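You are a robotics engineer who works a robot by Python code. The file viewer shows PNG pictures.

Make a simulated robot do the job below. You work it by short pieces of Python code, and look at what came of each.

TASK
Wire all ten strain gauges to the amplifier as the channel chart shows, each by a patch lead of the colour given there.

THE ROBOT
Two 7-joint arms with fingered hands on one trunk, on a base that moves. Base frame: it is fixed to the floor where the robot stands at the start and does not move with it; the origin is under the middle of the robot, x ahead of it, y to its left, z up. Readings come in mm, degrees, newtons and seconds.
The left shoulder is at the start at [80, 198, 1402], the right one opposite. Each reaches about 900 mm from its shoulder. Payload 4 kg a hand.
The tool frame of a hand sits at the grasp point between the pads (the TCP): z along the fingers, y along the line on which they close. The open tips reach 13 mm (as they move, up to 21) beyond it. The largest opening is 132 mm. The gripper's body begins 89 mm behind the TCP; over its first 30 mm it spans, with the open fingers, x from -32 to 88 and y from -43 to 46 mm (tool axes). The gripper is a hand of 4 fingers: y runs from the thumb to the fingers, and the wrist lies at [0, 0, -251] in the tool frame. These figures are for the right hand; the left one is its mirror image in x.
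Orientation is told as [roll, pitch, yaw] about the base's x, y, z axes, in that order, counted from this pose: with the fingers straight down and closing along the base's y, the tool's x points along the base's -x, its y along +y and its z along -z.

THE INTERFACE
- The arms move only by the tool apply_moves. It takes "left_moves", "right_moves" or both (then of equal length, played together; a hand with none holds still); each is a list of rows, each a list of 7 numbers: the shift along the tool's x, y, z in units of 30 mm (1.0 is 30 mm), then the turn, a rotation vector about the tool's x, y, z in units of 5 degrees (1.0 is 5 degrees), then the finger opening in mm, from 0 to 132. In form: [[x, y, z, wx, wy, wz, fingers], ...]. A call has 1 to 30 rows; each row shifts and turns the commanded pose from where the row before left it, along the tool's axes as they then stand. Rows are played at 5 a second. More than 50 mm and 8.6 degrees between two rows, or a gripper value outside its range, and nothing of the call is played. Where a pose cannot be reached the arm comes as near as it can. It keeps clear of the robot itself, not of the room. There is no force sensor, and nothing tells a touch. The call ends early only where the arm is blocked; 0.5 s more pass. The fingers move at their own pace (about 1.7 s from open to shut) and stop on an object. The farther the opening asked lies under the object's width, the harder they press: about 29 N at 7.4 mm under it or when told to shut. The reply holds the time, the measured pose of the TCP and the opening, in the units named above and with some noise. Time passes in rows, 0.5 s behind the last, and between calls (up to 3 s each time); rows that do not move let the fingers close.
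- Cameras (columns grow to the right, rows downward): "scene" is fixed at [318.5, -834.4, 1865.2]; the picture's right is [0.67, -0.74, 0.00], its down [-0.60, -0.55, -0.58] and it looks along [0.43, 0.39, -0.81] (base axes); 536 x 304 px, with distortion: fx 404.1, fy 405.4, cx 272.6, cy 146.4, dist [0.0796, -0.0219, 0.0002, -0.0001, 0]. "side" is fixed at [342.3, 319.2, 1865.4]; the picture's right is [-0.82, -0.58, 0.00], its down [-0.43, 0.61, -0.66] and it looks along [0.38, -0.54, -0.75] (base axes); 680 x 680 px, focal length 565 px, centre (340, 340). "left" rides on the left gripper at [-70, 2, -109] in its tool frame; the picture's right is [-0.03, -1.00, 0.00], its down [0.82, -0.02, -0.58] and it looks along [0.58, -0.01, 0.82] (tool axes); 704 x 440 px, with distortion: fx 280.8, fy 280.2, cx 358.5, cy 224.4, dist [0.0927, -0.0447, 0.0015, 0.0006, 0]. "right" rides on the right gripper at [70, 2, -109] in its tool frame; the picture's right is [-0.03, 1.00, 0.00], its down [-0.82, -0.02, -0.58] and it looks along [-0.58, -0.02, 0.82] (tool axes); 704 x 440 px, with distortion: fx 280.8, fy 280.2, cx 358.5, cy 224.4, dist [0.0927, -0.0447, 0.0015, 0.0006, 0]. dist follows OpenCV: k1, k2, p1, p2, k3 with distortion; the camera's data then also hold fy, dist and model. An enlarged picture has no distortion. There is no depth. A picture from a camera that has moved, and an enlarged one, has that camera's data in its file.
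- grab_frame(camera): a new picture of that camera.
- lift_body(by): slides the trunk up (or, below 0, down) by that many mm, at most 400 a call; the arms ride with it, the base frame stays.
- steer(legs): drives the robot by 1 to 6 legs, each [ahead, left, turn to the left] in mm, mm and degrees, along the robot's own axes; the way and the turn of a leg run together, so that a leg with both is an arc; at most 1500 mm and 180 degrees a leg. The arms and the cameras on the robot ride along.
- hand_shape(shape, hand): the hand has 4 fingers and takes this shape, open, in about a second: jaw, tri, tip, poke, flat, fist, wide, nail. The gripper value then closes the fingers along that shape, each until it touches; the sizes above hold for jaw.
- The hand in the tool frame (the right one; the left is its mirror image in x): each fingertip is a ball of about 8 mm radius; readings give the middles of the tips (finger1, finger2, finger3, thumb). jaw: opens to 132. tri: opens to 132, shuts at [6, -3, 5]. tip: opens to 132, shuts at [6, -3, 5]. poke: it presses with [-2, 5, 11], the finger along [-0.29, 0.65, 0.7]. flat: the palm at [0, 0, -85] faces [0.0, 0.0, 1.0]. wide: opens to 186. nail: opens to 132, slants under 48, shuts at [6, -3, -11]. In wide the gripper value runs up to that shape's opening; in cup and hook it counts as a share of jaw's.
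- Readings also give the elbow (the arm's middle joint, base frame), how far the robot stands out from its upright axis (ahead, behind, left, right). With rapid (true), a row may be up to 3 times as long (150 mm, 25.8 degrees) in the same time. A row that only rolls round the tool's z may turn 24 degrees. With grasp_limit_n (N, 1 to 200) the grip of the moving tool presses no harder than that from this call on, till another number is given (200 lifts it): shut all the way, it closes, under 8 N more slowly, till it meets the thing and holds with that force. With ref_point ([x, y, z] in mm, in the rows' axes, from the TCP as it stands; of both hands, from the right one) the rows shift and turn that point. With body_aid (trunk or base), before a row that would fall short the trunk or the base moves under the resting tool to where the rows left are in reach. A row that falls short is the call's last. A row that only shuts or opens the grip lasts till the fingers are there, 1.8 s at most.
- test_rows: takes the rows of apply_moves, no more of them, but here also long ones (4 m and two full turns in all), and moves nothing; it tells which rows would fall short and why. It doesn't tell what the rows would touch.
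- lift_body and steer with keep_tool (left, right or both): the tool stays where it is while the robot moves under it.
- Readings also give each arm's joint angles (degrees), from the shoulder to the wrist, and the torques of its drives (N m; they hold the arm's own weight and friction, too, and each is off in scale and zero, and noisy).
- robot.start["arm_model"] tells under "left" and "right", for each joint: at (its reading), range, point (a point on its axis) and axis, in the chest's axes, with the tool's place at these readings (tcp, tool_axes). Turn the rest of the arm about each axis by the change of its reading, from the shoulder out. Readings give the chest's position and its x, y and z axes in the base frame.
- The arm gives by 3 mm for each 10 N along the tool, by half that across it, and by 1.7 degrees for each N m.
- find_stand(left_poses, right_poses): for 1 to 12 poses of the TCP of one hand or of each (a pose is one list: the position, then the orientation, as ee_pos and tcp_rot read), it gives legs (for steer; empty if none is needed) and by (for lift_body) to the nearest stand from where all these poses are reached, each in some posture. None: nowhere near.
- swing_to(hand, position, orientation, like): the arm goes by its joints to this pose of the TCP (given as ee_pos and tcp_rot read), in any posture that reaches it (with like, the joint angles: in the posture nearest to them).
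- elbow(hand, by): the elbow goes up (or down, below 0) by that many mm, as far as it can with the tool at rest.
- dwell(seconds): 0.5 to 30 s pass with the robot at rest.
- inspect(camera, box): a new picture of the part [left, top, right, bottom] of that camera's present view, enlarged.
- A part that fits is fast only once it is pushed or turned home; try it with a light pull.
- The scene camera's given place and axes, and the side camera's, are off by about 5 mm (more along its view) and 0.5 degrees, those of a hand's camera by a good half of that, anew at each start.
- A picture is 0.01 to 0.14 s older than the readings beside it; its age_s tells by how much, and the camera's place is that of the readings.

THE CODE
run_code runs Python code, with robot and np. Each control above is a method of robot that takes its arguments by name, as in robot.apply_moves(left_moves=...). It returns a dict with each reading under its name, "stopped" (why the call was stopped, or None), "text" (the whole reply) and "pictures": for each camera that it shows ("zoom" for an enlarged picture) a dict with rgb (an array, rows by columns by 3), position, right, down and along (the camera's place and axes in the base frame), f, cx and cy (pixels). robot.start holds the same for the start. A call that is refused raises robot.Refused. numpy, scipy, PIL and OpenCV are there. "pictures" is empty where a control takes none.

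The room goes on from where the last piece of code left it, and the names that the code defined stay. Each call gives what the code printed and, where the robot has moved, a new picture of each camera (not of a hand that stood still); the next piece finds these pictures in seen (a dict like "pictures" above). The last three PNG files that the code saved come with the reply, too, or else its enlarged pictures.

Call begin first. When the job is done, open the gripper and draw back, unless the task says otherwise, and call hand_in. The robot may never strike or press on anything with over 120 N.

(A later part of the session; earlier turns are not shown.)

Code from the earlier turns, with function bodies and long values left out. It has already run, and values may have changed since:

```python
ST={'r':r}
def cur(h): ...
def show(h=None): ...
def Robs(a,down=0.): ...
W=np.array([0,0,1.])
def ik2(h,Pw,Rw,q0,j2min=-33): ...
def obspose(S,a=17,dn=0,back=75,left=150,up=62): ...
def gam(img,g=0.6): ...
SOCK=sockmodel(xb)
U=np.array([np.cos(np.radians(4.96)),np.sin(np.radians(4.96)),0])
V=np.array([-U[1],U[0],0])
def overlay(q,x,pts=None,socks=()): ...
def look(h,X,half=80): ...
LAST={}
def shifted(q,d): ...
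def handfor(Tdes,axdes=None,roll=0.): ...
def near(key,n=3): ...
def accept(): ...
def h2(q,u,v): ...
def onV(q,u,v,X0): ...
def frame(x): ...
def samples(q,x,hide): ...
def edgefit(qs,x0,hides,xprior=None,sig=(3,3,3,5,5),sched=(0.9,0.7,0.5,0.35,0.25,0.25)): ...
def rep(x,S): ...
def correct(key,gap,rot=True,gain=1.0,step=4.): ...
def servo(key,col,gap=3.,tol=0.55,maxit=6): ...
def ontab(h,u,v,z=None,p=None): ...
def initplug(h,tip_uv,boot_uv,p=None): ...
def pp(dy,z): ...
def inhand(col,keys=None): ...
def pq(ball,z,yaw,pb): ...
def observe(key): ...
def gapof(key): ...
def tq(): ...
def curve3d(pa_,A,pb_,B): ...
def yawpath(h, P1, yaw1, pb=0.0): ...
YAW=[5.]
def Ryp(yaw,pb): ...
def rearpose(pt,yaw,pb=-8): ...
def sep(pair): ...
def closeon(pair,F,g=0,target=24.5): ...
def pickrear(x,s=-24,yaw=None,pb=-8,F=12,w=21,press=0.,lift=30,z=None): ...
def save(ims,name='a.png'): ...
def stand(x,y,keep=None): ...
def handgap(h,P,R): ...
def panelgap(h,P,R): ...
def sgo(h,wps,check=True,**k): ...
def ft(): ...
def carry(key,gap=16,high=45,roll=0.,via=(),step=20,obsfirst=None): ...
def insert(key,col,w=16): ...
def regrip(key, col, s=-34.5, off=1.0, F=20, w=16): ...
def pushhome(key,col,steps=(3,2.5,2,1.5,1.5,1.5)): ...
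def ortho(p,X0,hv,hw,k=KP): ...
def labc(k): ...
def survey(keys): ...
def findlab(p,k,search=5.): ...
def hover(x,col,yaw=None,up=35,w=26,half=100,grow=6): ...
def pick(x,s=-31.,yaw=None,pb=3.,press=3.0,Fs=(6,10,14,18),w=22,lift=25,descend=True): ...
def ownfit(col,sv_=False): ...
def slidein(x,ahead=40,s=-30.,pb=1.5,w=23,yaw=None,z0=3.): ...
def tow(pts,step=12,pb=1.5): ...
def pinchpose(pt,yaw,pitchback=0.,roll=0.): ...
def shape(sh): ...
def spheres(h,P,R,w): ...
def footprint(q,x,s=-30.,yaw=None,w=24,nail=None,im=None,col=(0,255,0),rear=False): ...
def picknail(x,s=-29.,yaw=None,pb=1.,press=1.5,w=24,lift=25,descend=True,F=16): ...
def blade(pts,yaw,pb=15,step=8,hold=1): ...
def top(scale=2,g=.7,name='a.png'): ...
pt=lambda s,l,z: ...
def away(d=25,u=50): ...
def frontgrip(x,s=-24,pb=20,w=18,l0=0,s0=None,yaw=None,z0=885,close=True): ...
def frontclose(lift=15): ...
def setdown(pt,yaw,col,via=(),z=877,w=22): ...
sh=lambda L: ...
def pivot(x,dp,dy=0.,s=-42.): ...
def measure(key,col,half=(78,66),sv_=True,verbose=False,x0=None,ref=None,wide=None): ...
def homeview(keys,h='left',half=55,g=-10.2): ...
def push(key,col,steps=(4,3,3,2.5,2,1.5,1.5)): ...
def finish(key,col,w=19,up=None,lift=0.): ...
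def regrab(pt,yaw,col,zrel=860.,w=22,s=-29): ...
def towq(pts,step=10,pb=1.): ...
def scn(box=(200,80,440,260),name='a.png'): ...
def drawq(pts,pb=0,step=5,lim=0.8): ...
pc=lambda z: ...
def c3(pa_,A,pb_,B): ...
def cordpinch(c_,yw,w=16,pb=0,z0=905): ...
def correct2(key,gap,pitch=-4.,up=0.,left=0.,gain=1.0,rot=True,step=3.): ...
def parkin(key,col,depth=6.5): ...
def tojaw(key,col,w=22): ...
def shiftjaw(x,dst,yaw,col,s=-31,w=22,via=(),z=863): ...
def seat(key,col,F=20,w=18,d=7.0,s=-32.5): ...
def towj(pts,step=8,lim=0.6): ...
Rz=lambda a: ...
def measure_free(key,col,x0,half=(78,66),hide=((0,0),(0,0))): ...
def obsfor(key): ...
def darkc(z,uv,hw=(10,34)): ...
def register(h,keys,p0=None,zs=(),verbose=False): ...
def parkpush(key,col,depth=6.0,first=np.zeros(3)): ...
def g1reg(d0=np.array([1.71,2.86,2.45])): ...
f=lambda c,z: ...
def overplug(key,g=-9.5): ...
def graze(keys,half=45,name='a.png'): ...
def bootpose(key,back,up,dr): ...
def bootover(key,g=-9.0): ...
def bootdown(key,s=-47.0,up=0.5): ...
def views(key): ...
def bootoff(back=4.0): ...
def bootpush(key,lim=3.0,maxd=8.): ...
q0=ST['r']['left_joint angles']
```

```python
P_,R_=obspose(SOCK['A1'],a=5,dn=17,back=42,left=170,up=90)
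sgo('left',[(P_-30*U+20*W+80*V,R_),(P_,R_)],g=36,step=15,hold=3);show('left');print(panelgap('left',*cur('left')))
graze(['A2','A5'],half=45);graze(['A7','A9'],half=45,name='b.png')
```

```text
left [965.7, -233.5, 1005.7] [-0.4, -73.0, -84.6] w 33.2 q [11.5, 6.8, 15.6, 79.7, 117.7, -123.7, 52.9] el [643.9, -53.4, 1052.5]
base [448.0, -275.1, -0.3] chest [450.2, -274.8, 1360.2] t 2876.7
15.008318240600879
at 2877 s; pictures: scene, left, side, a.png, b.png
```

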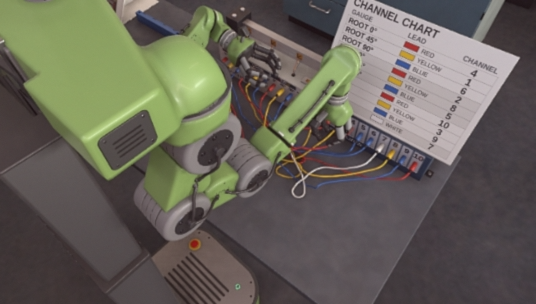

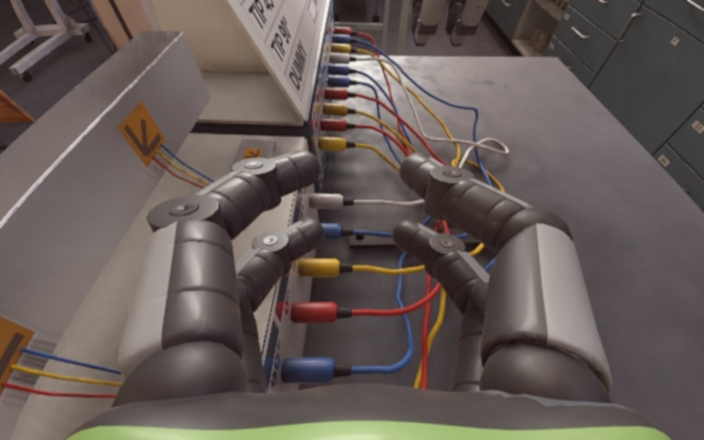

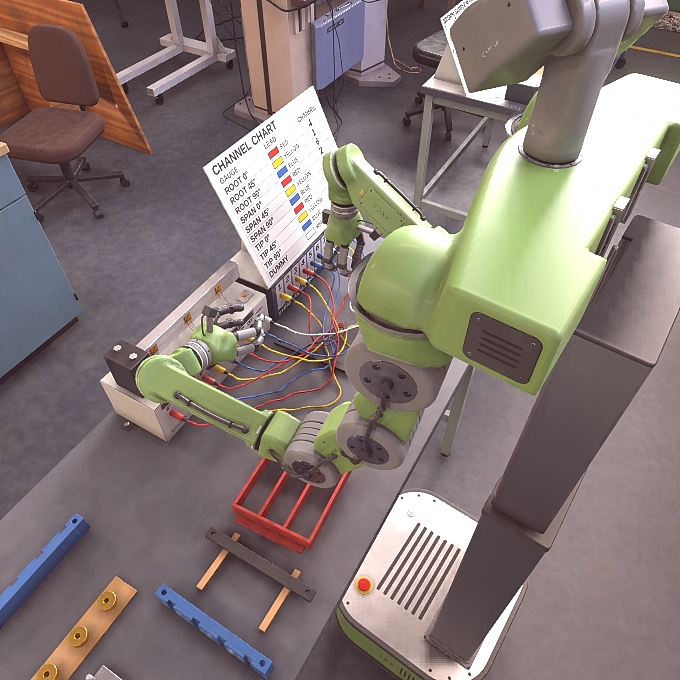

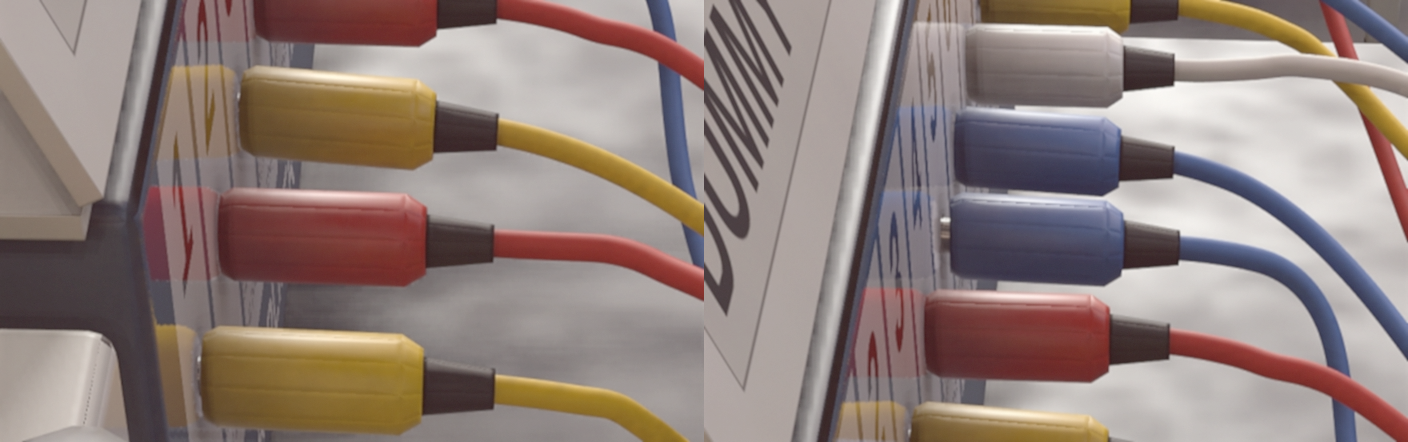

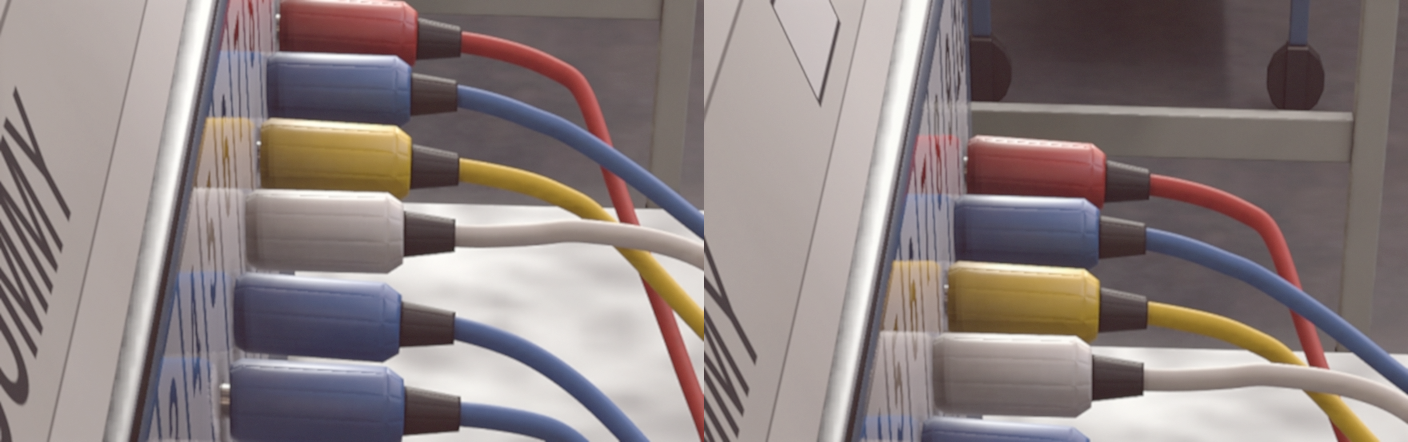

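```python
def bootover2(key,g,pitch):
    S=SOCK[key];P,R=cur('right');hi=bootpose(key,58,45,0)
    sgo('right',[(np.array([P[0],P[1],max(P[2],hi[0][2])]),R),hi,bootpose(key,g+48,18,0)],g=12,step=10,hold=3,grasp_limit_n=200);YAW[0]=5
    x0=np.array([*(S-g*U),4.96,pitch]);X=x0[:3]-25*U
    p0r,zr=look('right',X,78);dr,orr=register('right',near(key,6),p0r,[zr]);zr=shifted(zr,dr)
    res=[edgefit([zr],x0+np.r_[0,0,0,dy,0],[(0,0,-g+1.5)],xprior=x0,sig=(.7,1,.5,4,.7)) for dy in(-3,0,3)];x,pe,st=max(res,key=lambda r_:np.sum(r_[2]))
    print(key,rep(x,S),st,'dr',dr.round(1),len(orr))
    e=x[:3]-S;x=np.array([*(S-g*U+np.clip(e@V,-1,1)*V+0.15*pitch*W),x[3],pitch]);LAST.update(x=x,dr=np.clip(dr,[-1.5,-3,-.5],[1.5,3,1.8]))
    p0,zl=look('left',S-30*U,48);save([overlay(zr,x,None,[S]),gam(zl['rgb'],.7)]);return x
x=bootover2('A1',-9.0,0.8)
```

```text
A1 gap -9.10 left 0.55 up 0.64 yaw 0.47 pitch 0.45 [[89, 0, 17]] dr [0.6 0.5 1.8] 5
at 2881 s; pictures: scene, right, side, a.png
```

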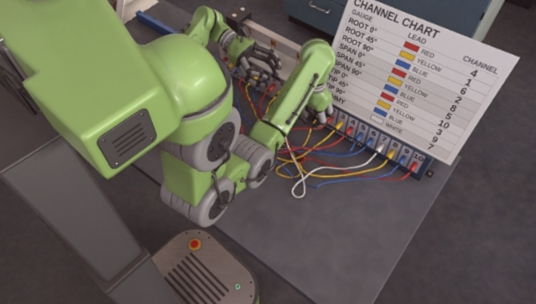

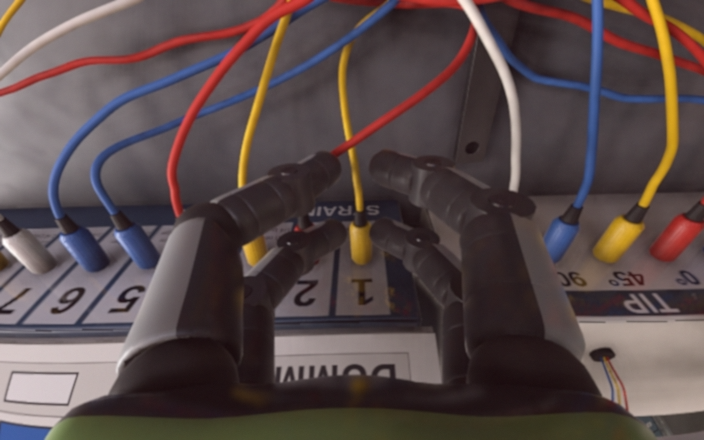

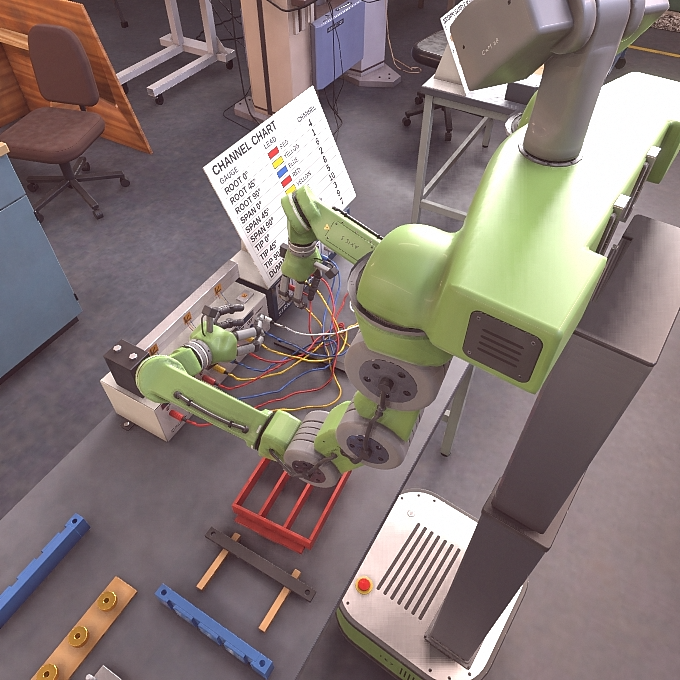

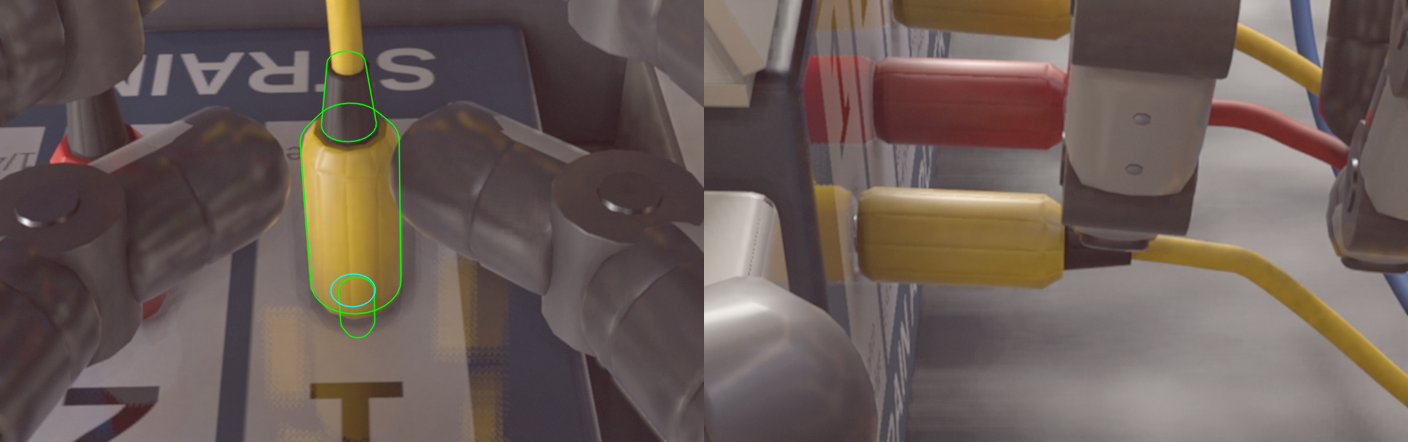

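```python
bootpush('A1',lim=2.8);x=bootover2('A3',-9.4,3.0)
```

```text
down [0.24, 0.27]
   front sep 19.4 z 4.3 rear sep 10.3 z 6.0 tcp z 920.5 j3 11.05 j4 5.35 [0.15, 0.0]
    3.5 [0.13, -1.12] 19.4
    5.0 [0.21, -1.47] 19.4
    6.5 [0.31, -2.18] 16.8
    8.0 [0.13, -3.03] 16.8
  unload [0.4, -0.33]
A3 gap -10.22 left 0.22 up 0.36 yaw -1.96 pitch 2.73 [[97, 0, 18]] dr [0.7 0.3 1. ] 6
at 2897 s; pictures: scene, right, side, b.png, c.png, a.png
```

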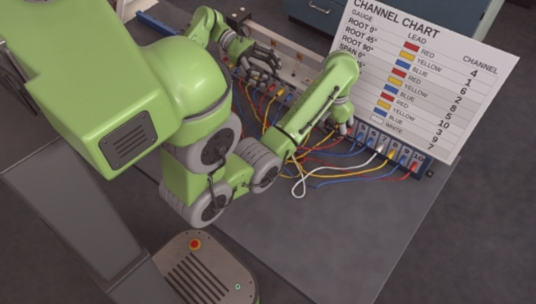

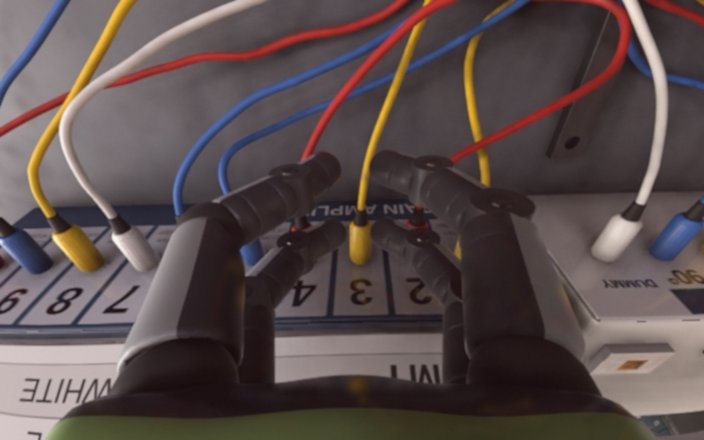

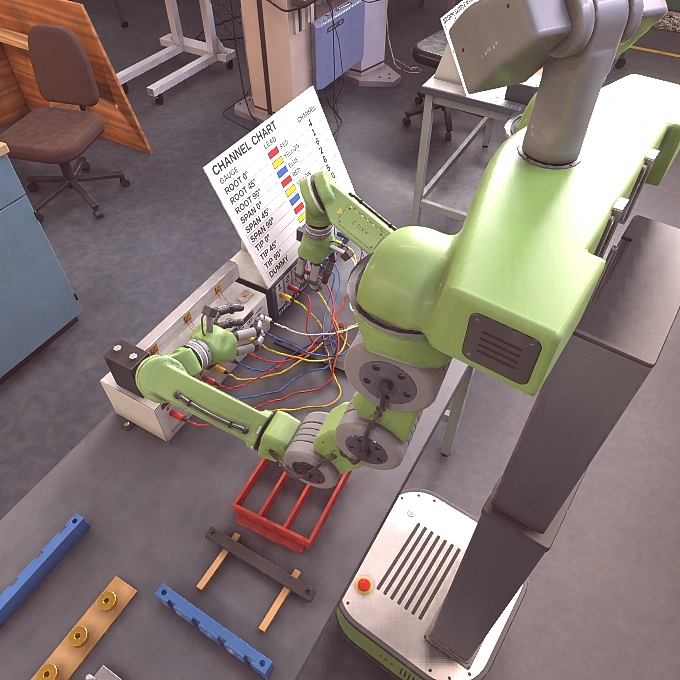

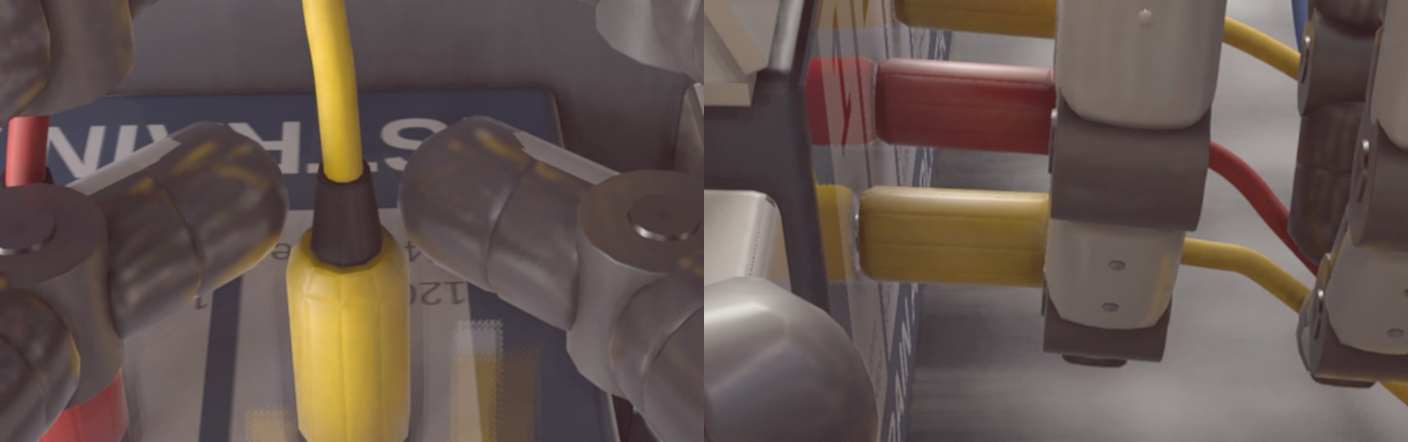

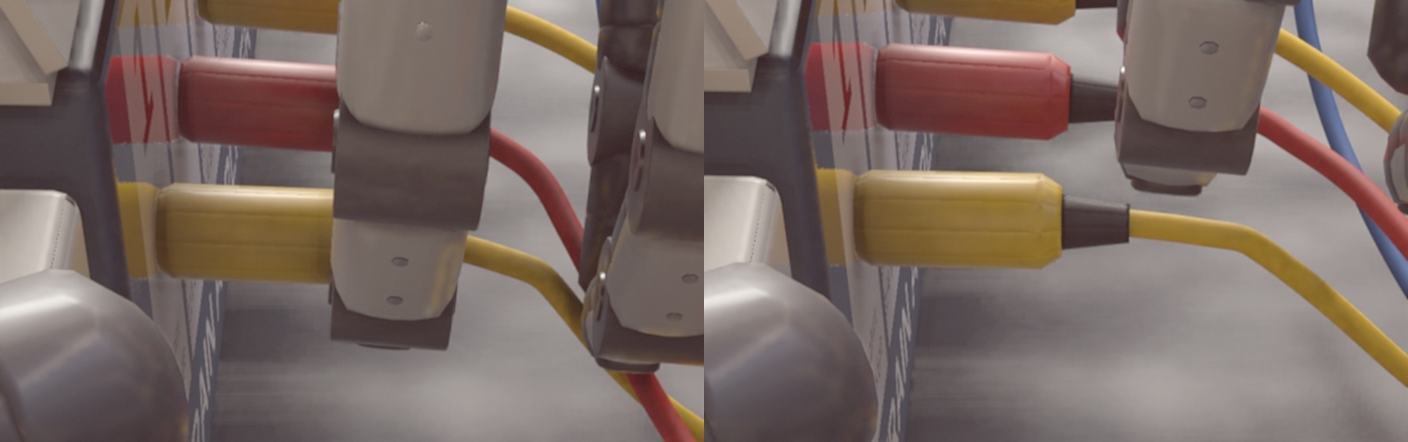

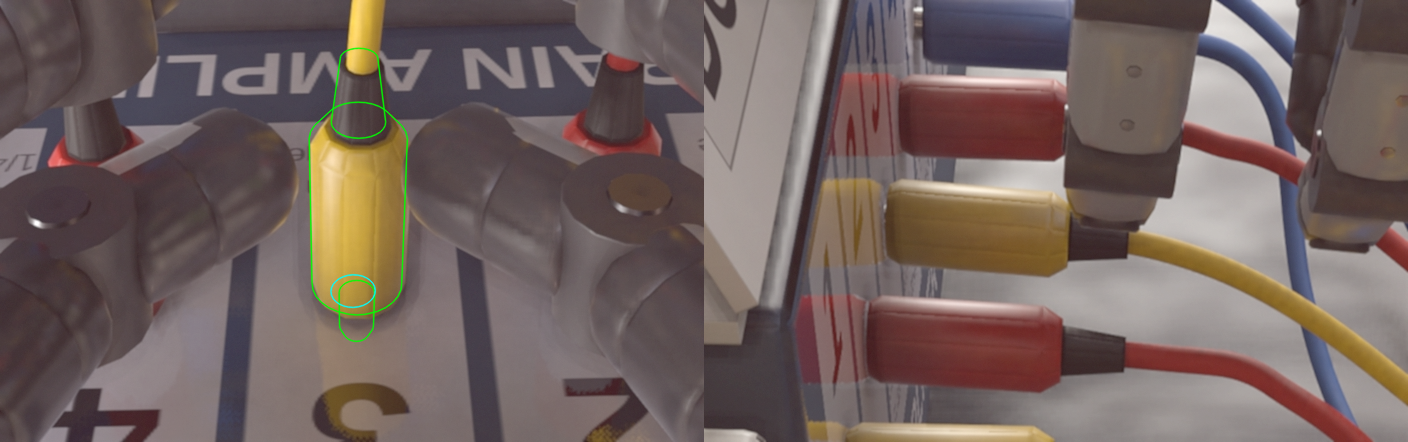

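```python
PB=0
bootpush('A3',lim=2.8);x=bootover2('A5',-8.0,1.0)
```

```text
down [0.02, 0.07]
   front sep 16.1 z 4.8 rear sep 10.2 z 6.2 tcp z 922.7 j3 11.81 j4 5.65 [0.16, -0.1]
    3.5 [0.18, -1.3] 16.1
    5.0 [0.14, -1.61] 16.1
    6.5 [0.62, -1.91] 16.1
    8.0 [0.85, -2.23] 16.1
  unload [0.47, -0.13]
A5 gap -8.52 left 0.19 up 0.27 yaw 1.46 pitch 1.30 [[109, 0, 21]] dr [ 0.1 -0.7  0.9] 6
at 2914 s; pictures: scene, right, side, b.png, c.png, a.png
```

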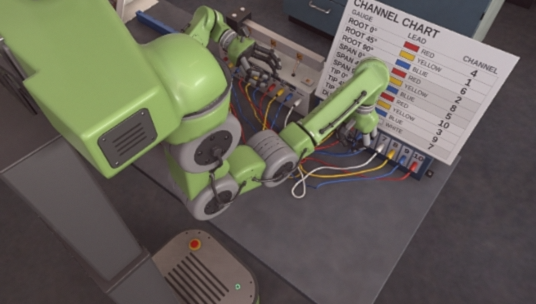

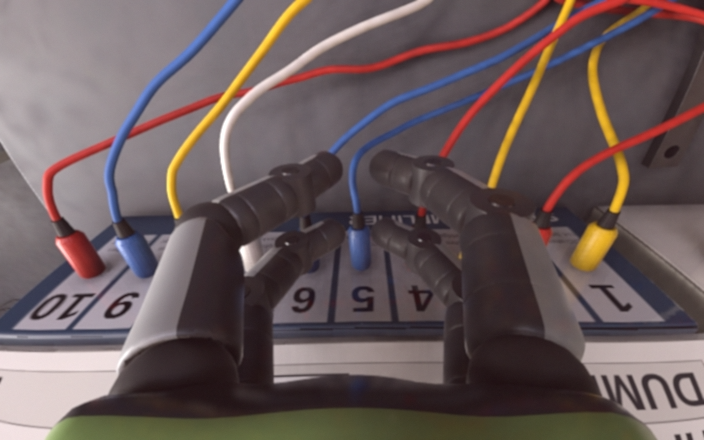

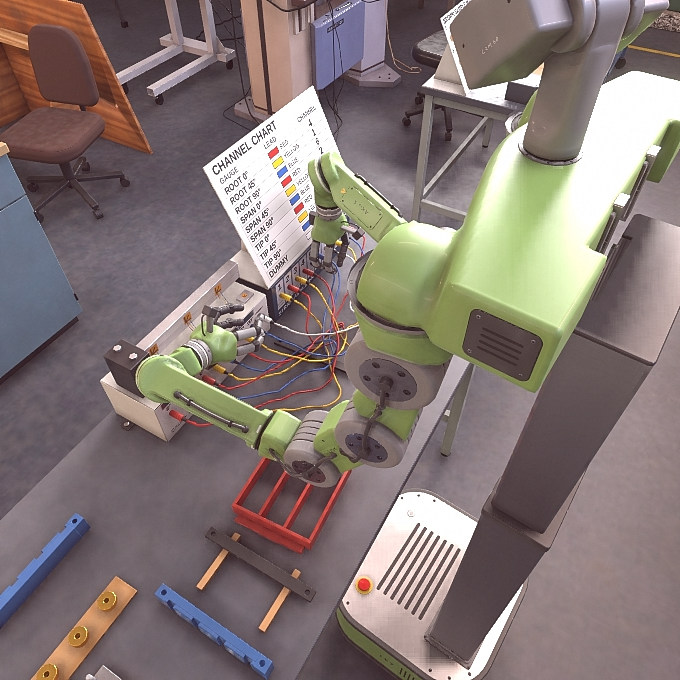

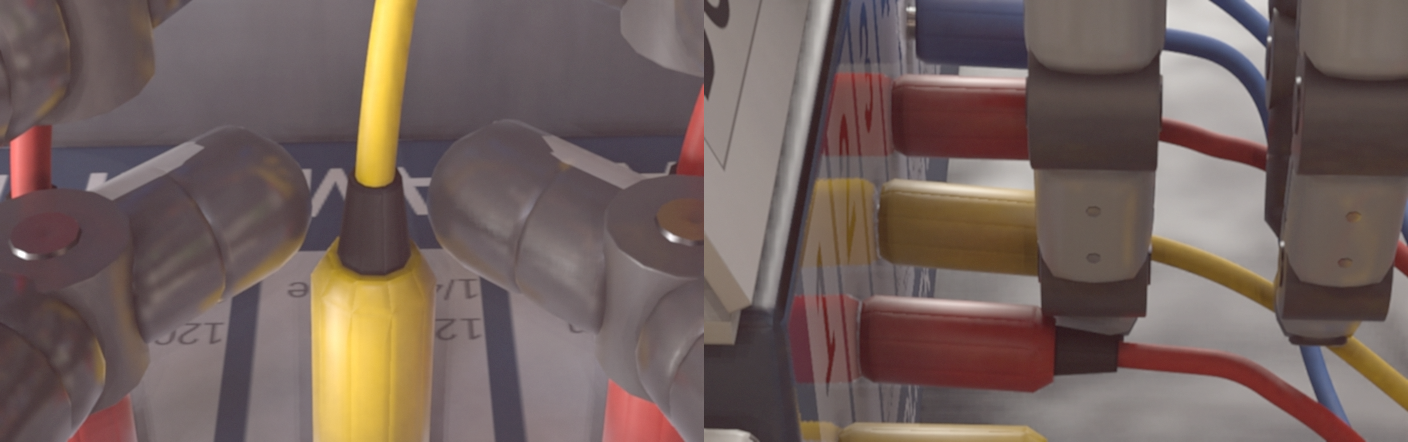

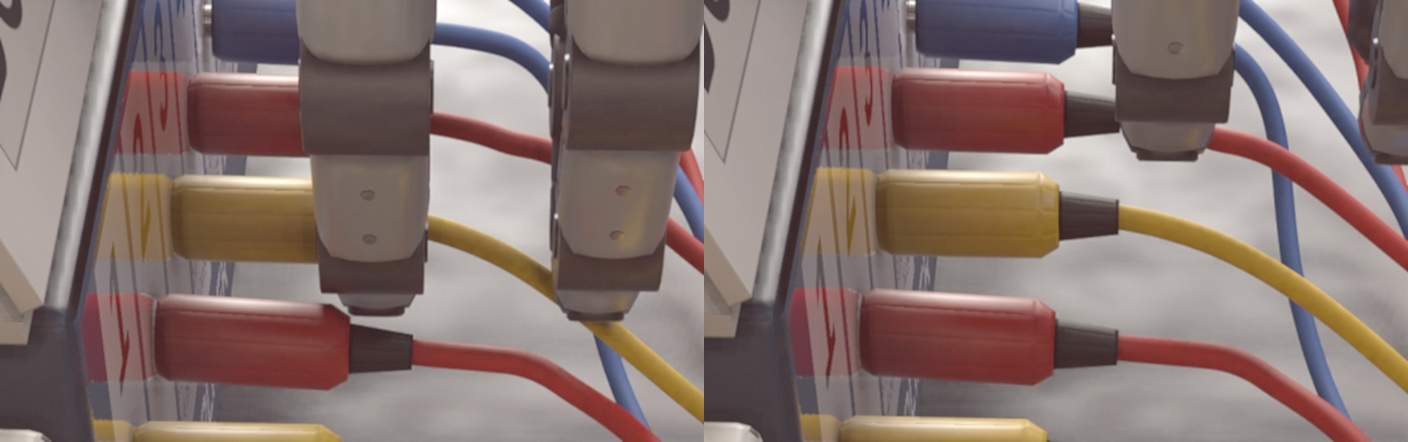

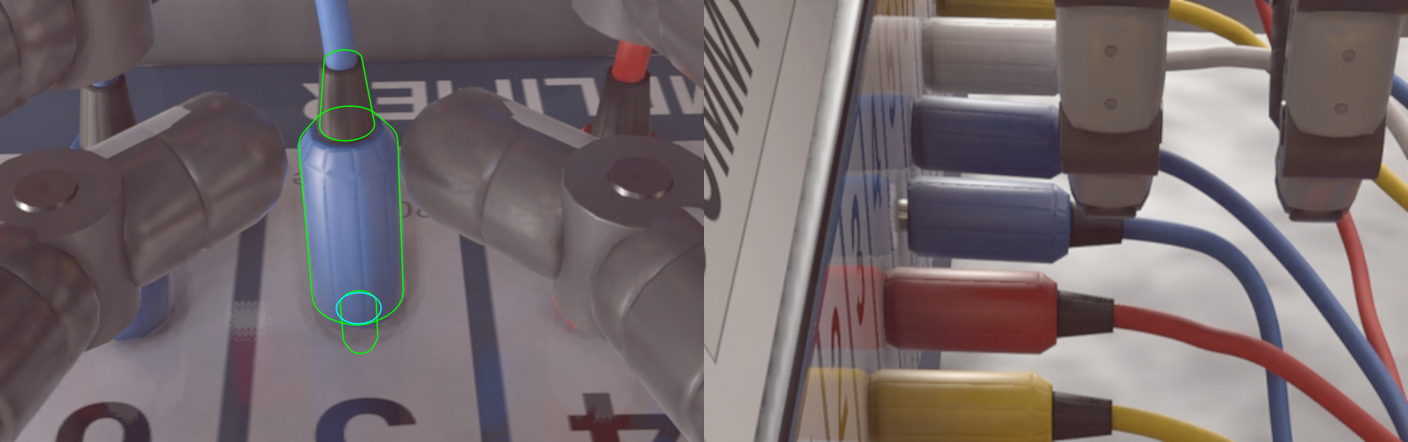

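```python
bootpush('A5',lim=2.8,maxd=10.5);x=bootover2('A8',-9.2,1.8)
```

```text
down [0.1, -0.07]
   front sep 18.0 z 5.0 rear sep 10.7 z 4.7 tcp z 922.6 j3 11.53 j4 5.45 [0.02, -0.14]
    3.5 [0.52, -0.53] 18.0
    5.0 [0.69, -0.9] 18.0
    6.5 [0.67, -0.95] 18.0
    8.0 [0.96, -1.55] 18.0
    9.5 [1.09, -2.05] 18.0
    11.0 [1.04, -2.58] 18.0
  unload [-0.32, -0.11]
A8 gap -9.61 left 0.38 up 0.39 yaw 0.64 pitch 1.16 [[76, 0, 31]] dr [-1.1 -0.2  1.8] 5
at 2932 s; pictures: scene, right, side, b.png, c.png, a.png
```

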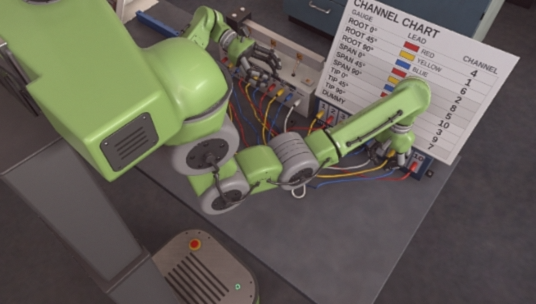

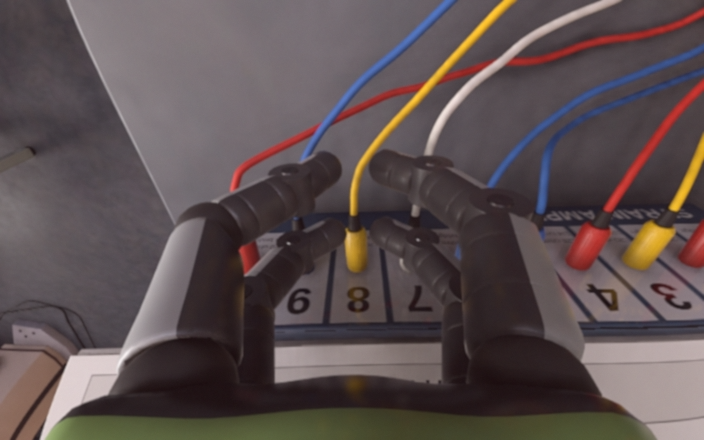

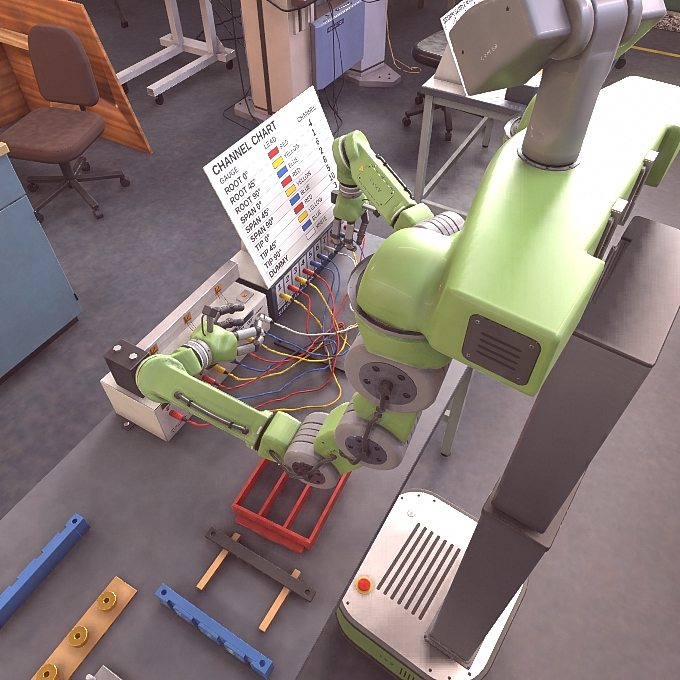

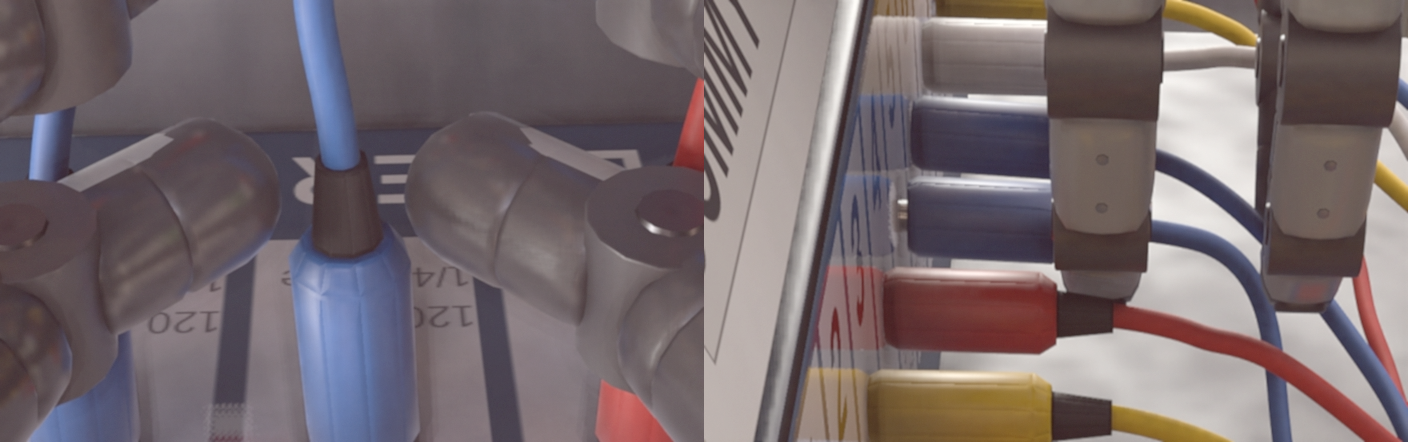

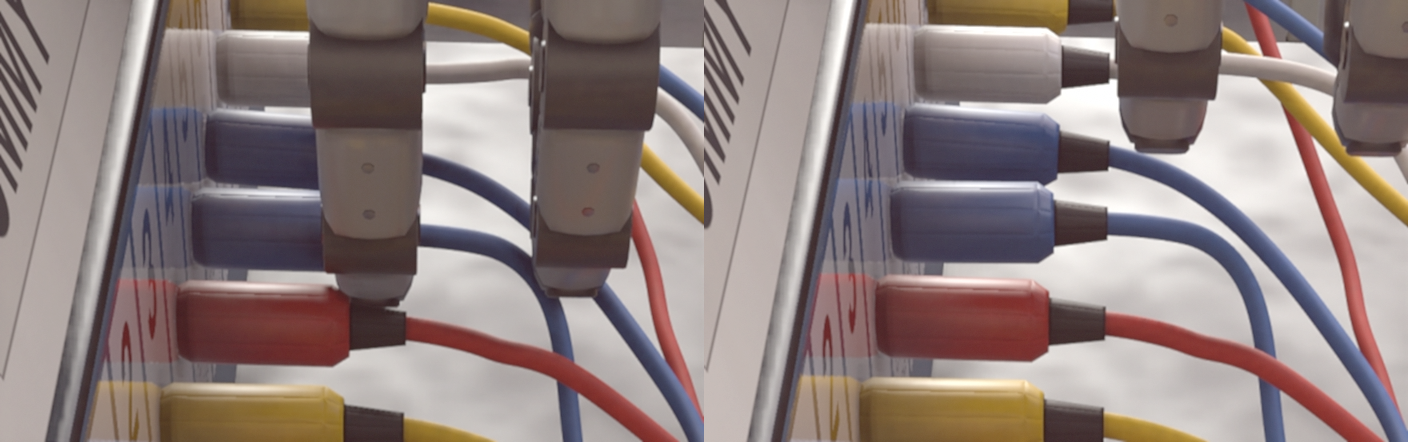

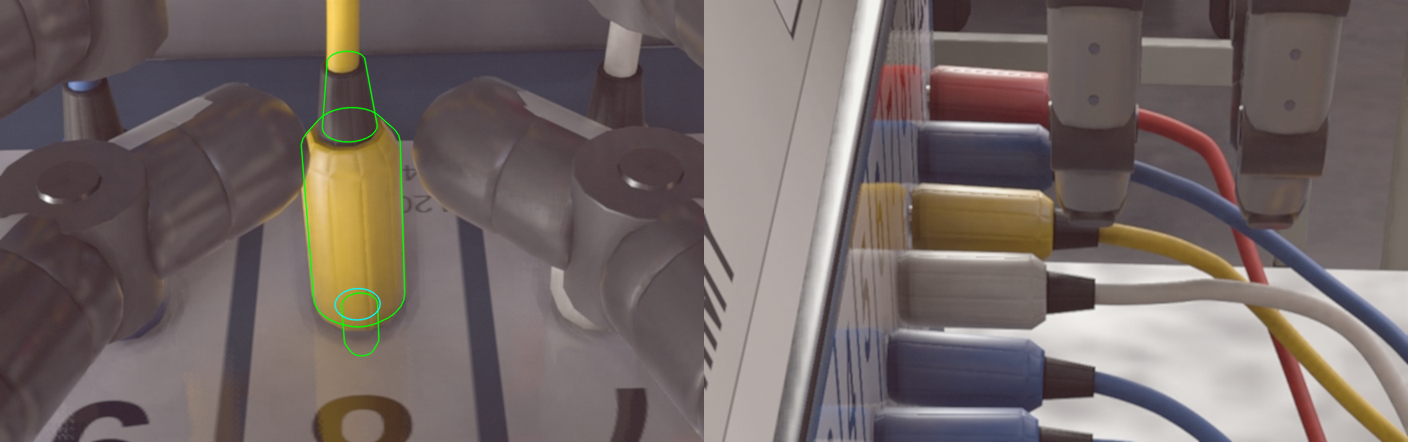

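```python
PB=-3;LAST['dr'][2]=min(LAST['dr'][2],1.0)
bootpush('A8',lim=2.6,maxd=9);x=bootover2('A10',-9.2,2.5)
```

```text
down [0.1, 0.01]
   front sep 16.5 z 5.1 rear sep 10.2 z 6.6 tcp z 922.2 j3 11.73 j4 5.81 [0.36, -0.07]
    3.5 [1.32, -0.84] 16.5
    5.0 [1.87, -1.48] 16.5
    6.5 [2.2, -1.45] 16.5
  unload [1.13, -0.79]
A10 gap -9.50 left 0.02 up 0.47 yaw -0.11 pitch 2.40 [[104, 0, 30]] dr [-1.1  0.3  0.5] 4
at 2947 s; pictures: scene, right, side, b.png, c.png, a.png
```

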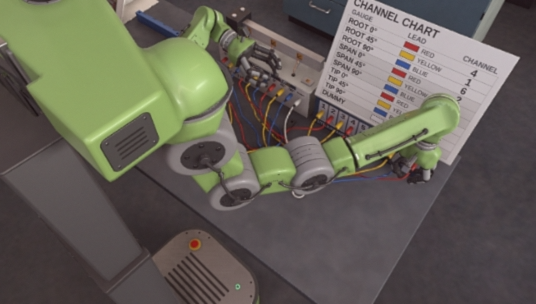

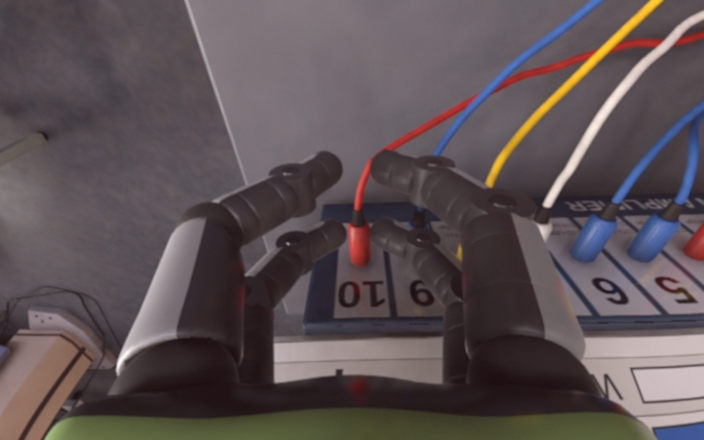

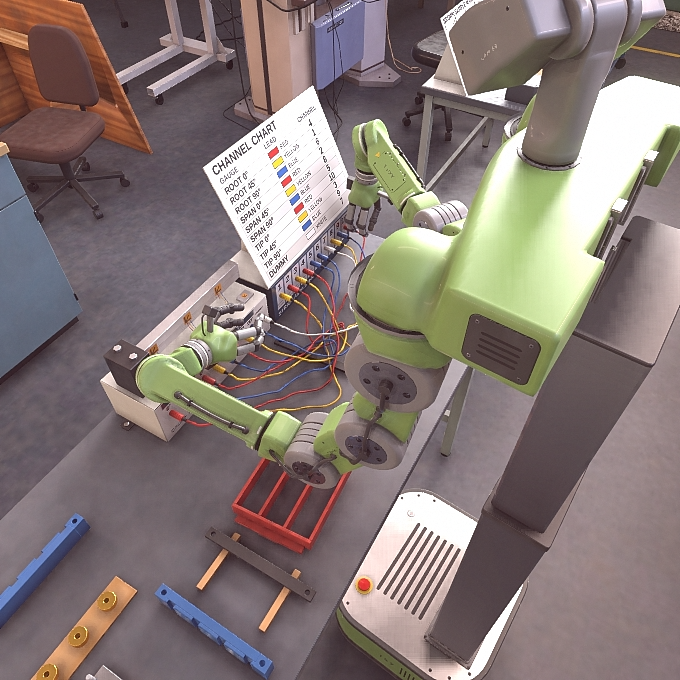

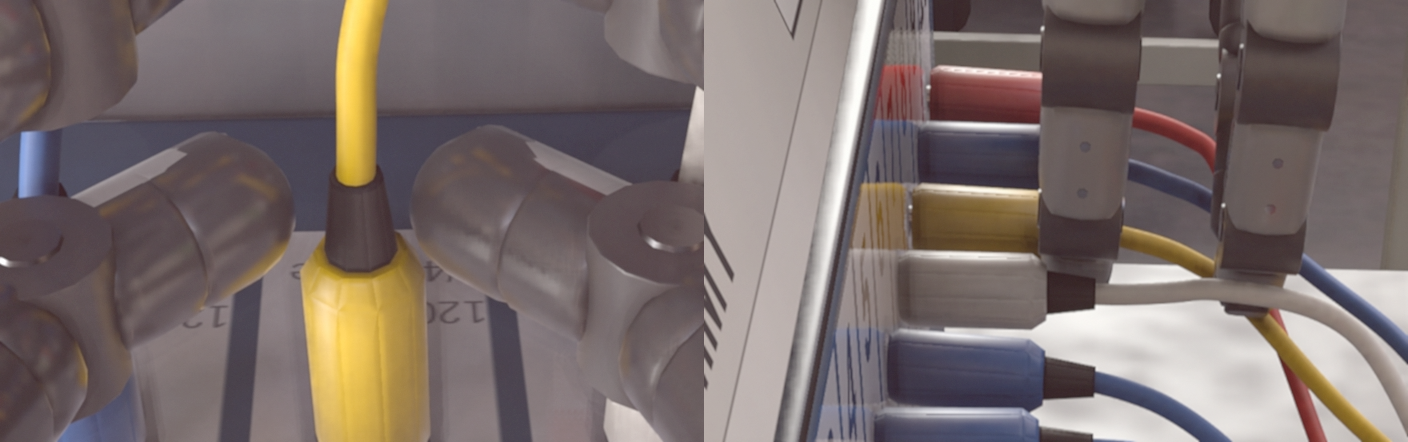

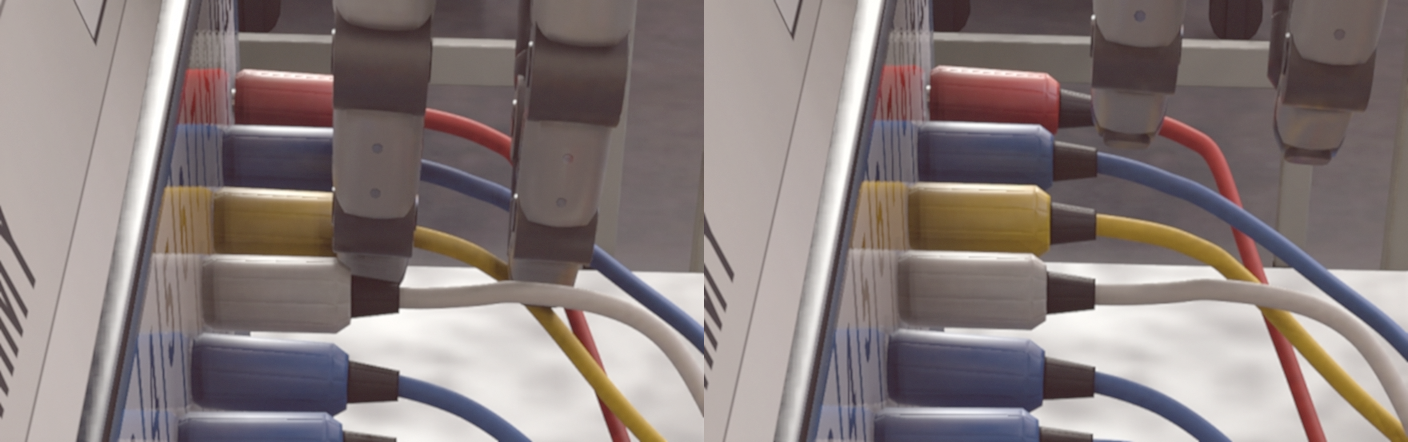

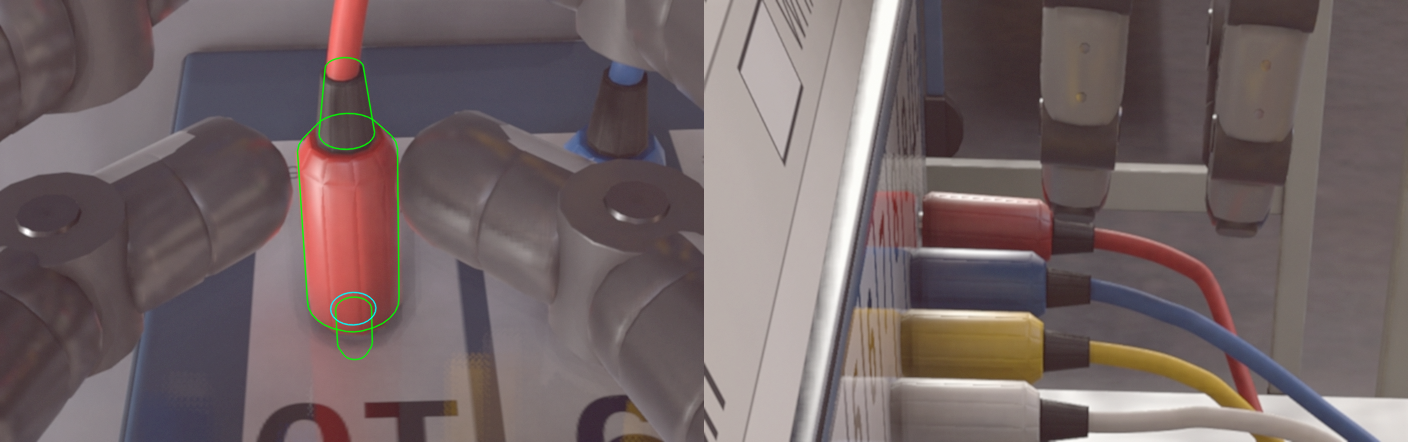

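```python
bootpush('A10',lim=2.8,maxd=9)
away(45,45);graze(['A2','A5'],half=45,name='b.png');graze(['A7','A9'],half=45,name='a.png')
```

```text
down [0.0, 0.05]
   front sep 17.5 z 5.2 rear sep 10.2 z 6.8 tcp z 921.3 j3 12.18 j4 5.67 [0.21, -0.17]
    3.5 [1.38, -0.56] 17.5
    5.0 [1.84, -0.99] 17.5
    6.5 [1.98, -1.16] 17.5
    8.0 [2.4, -1.26] 17.5
    9.5 [2.95, -1.55] 17.5
  unload [0.59, -0.3]
at 2963 s; pictures: scene, right, side, c.png, b.png, a.png
```

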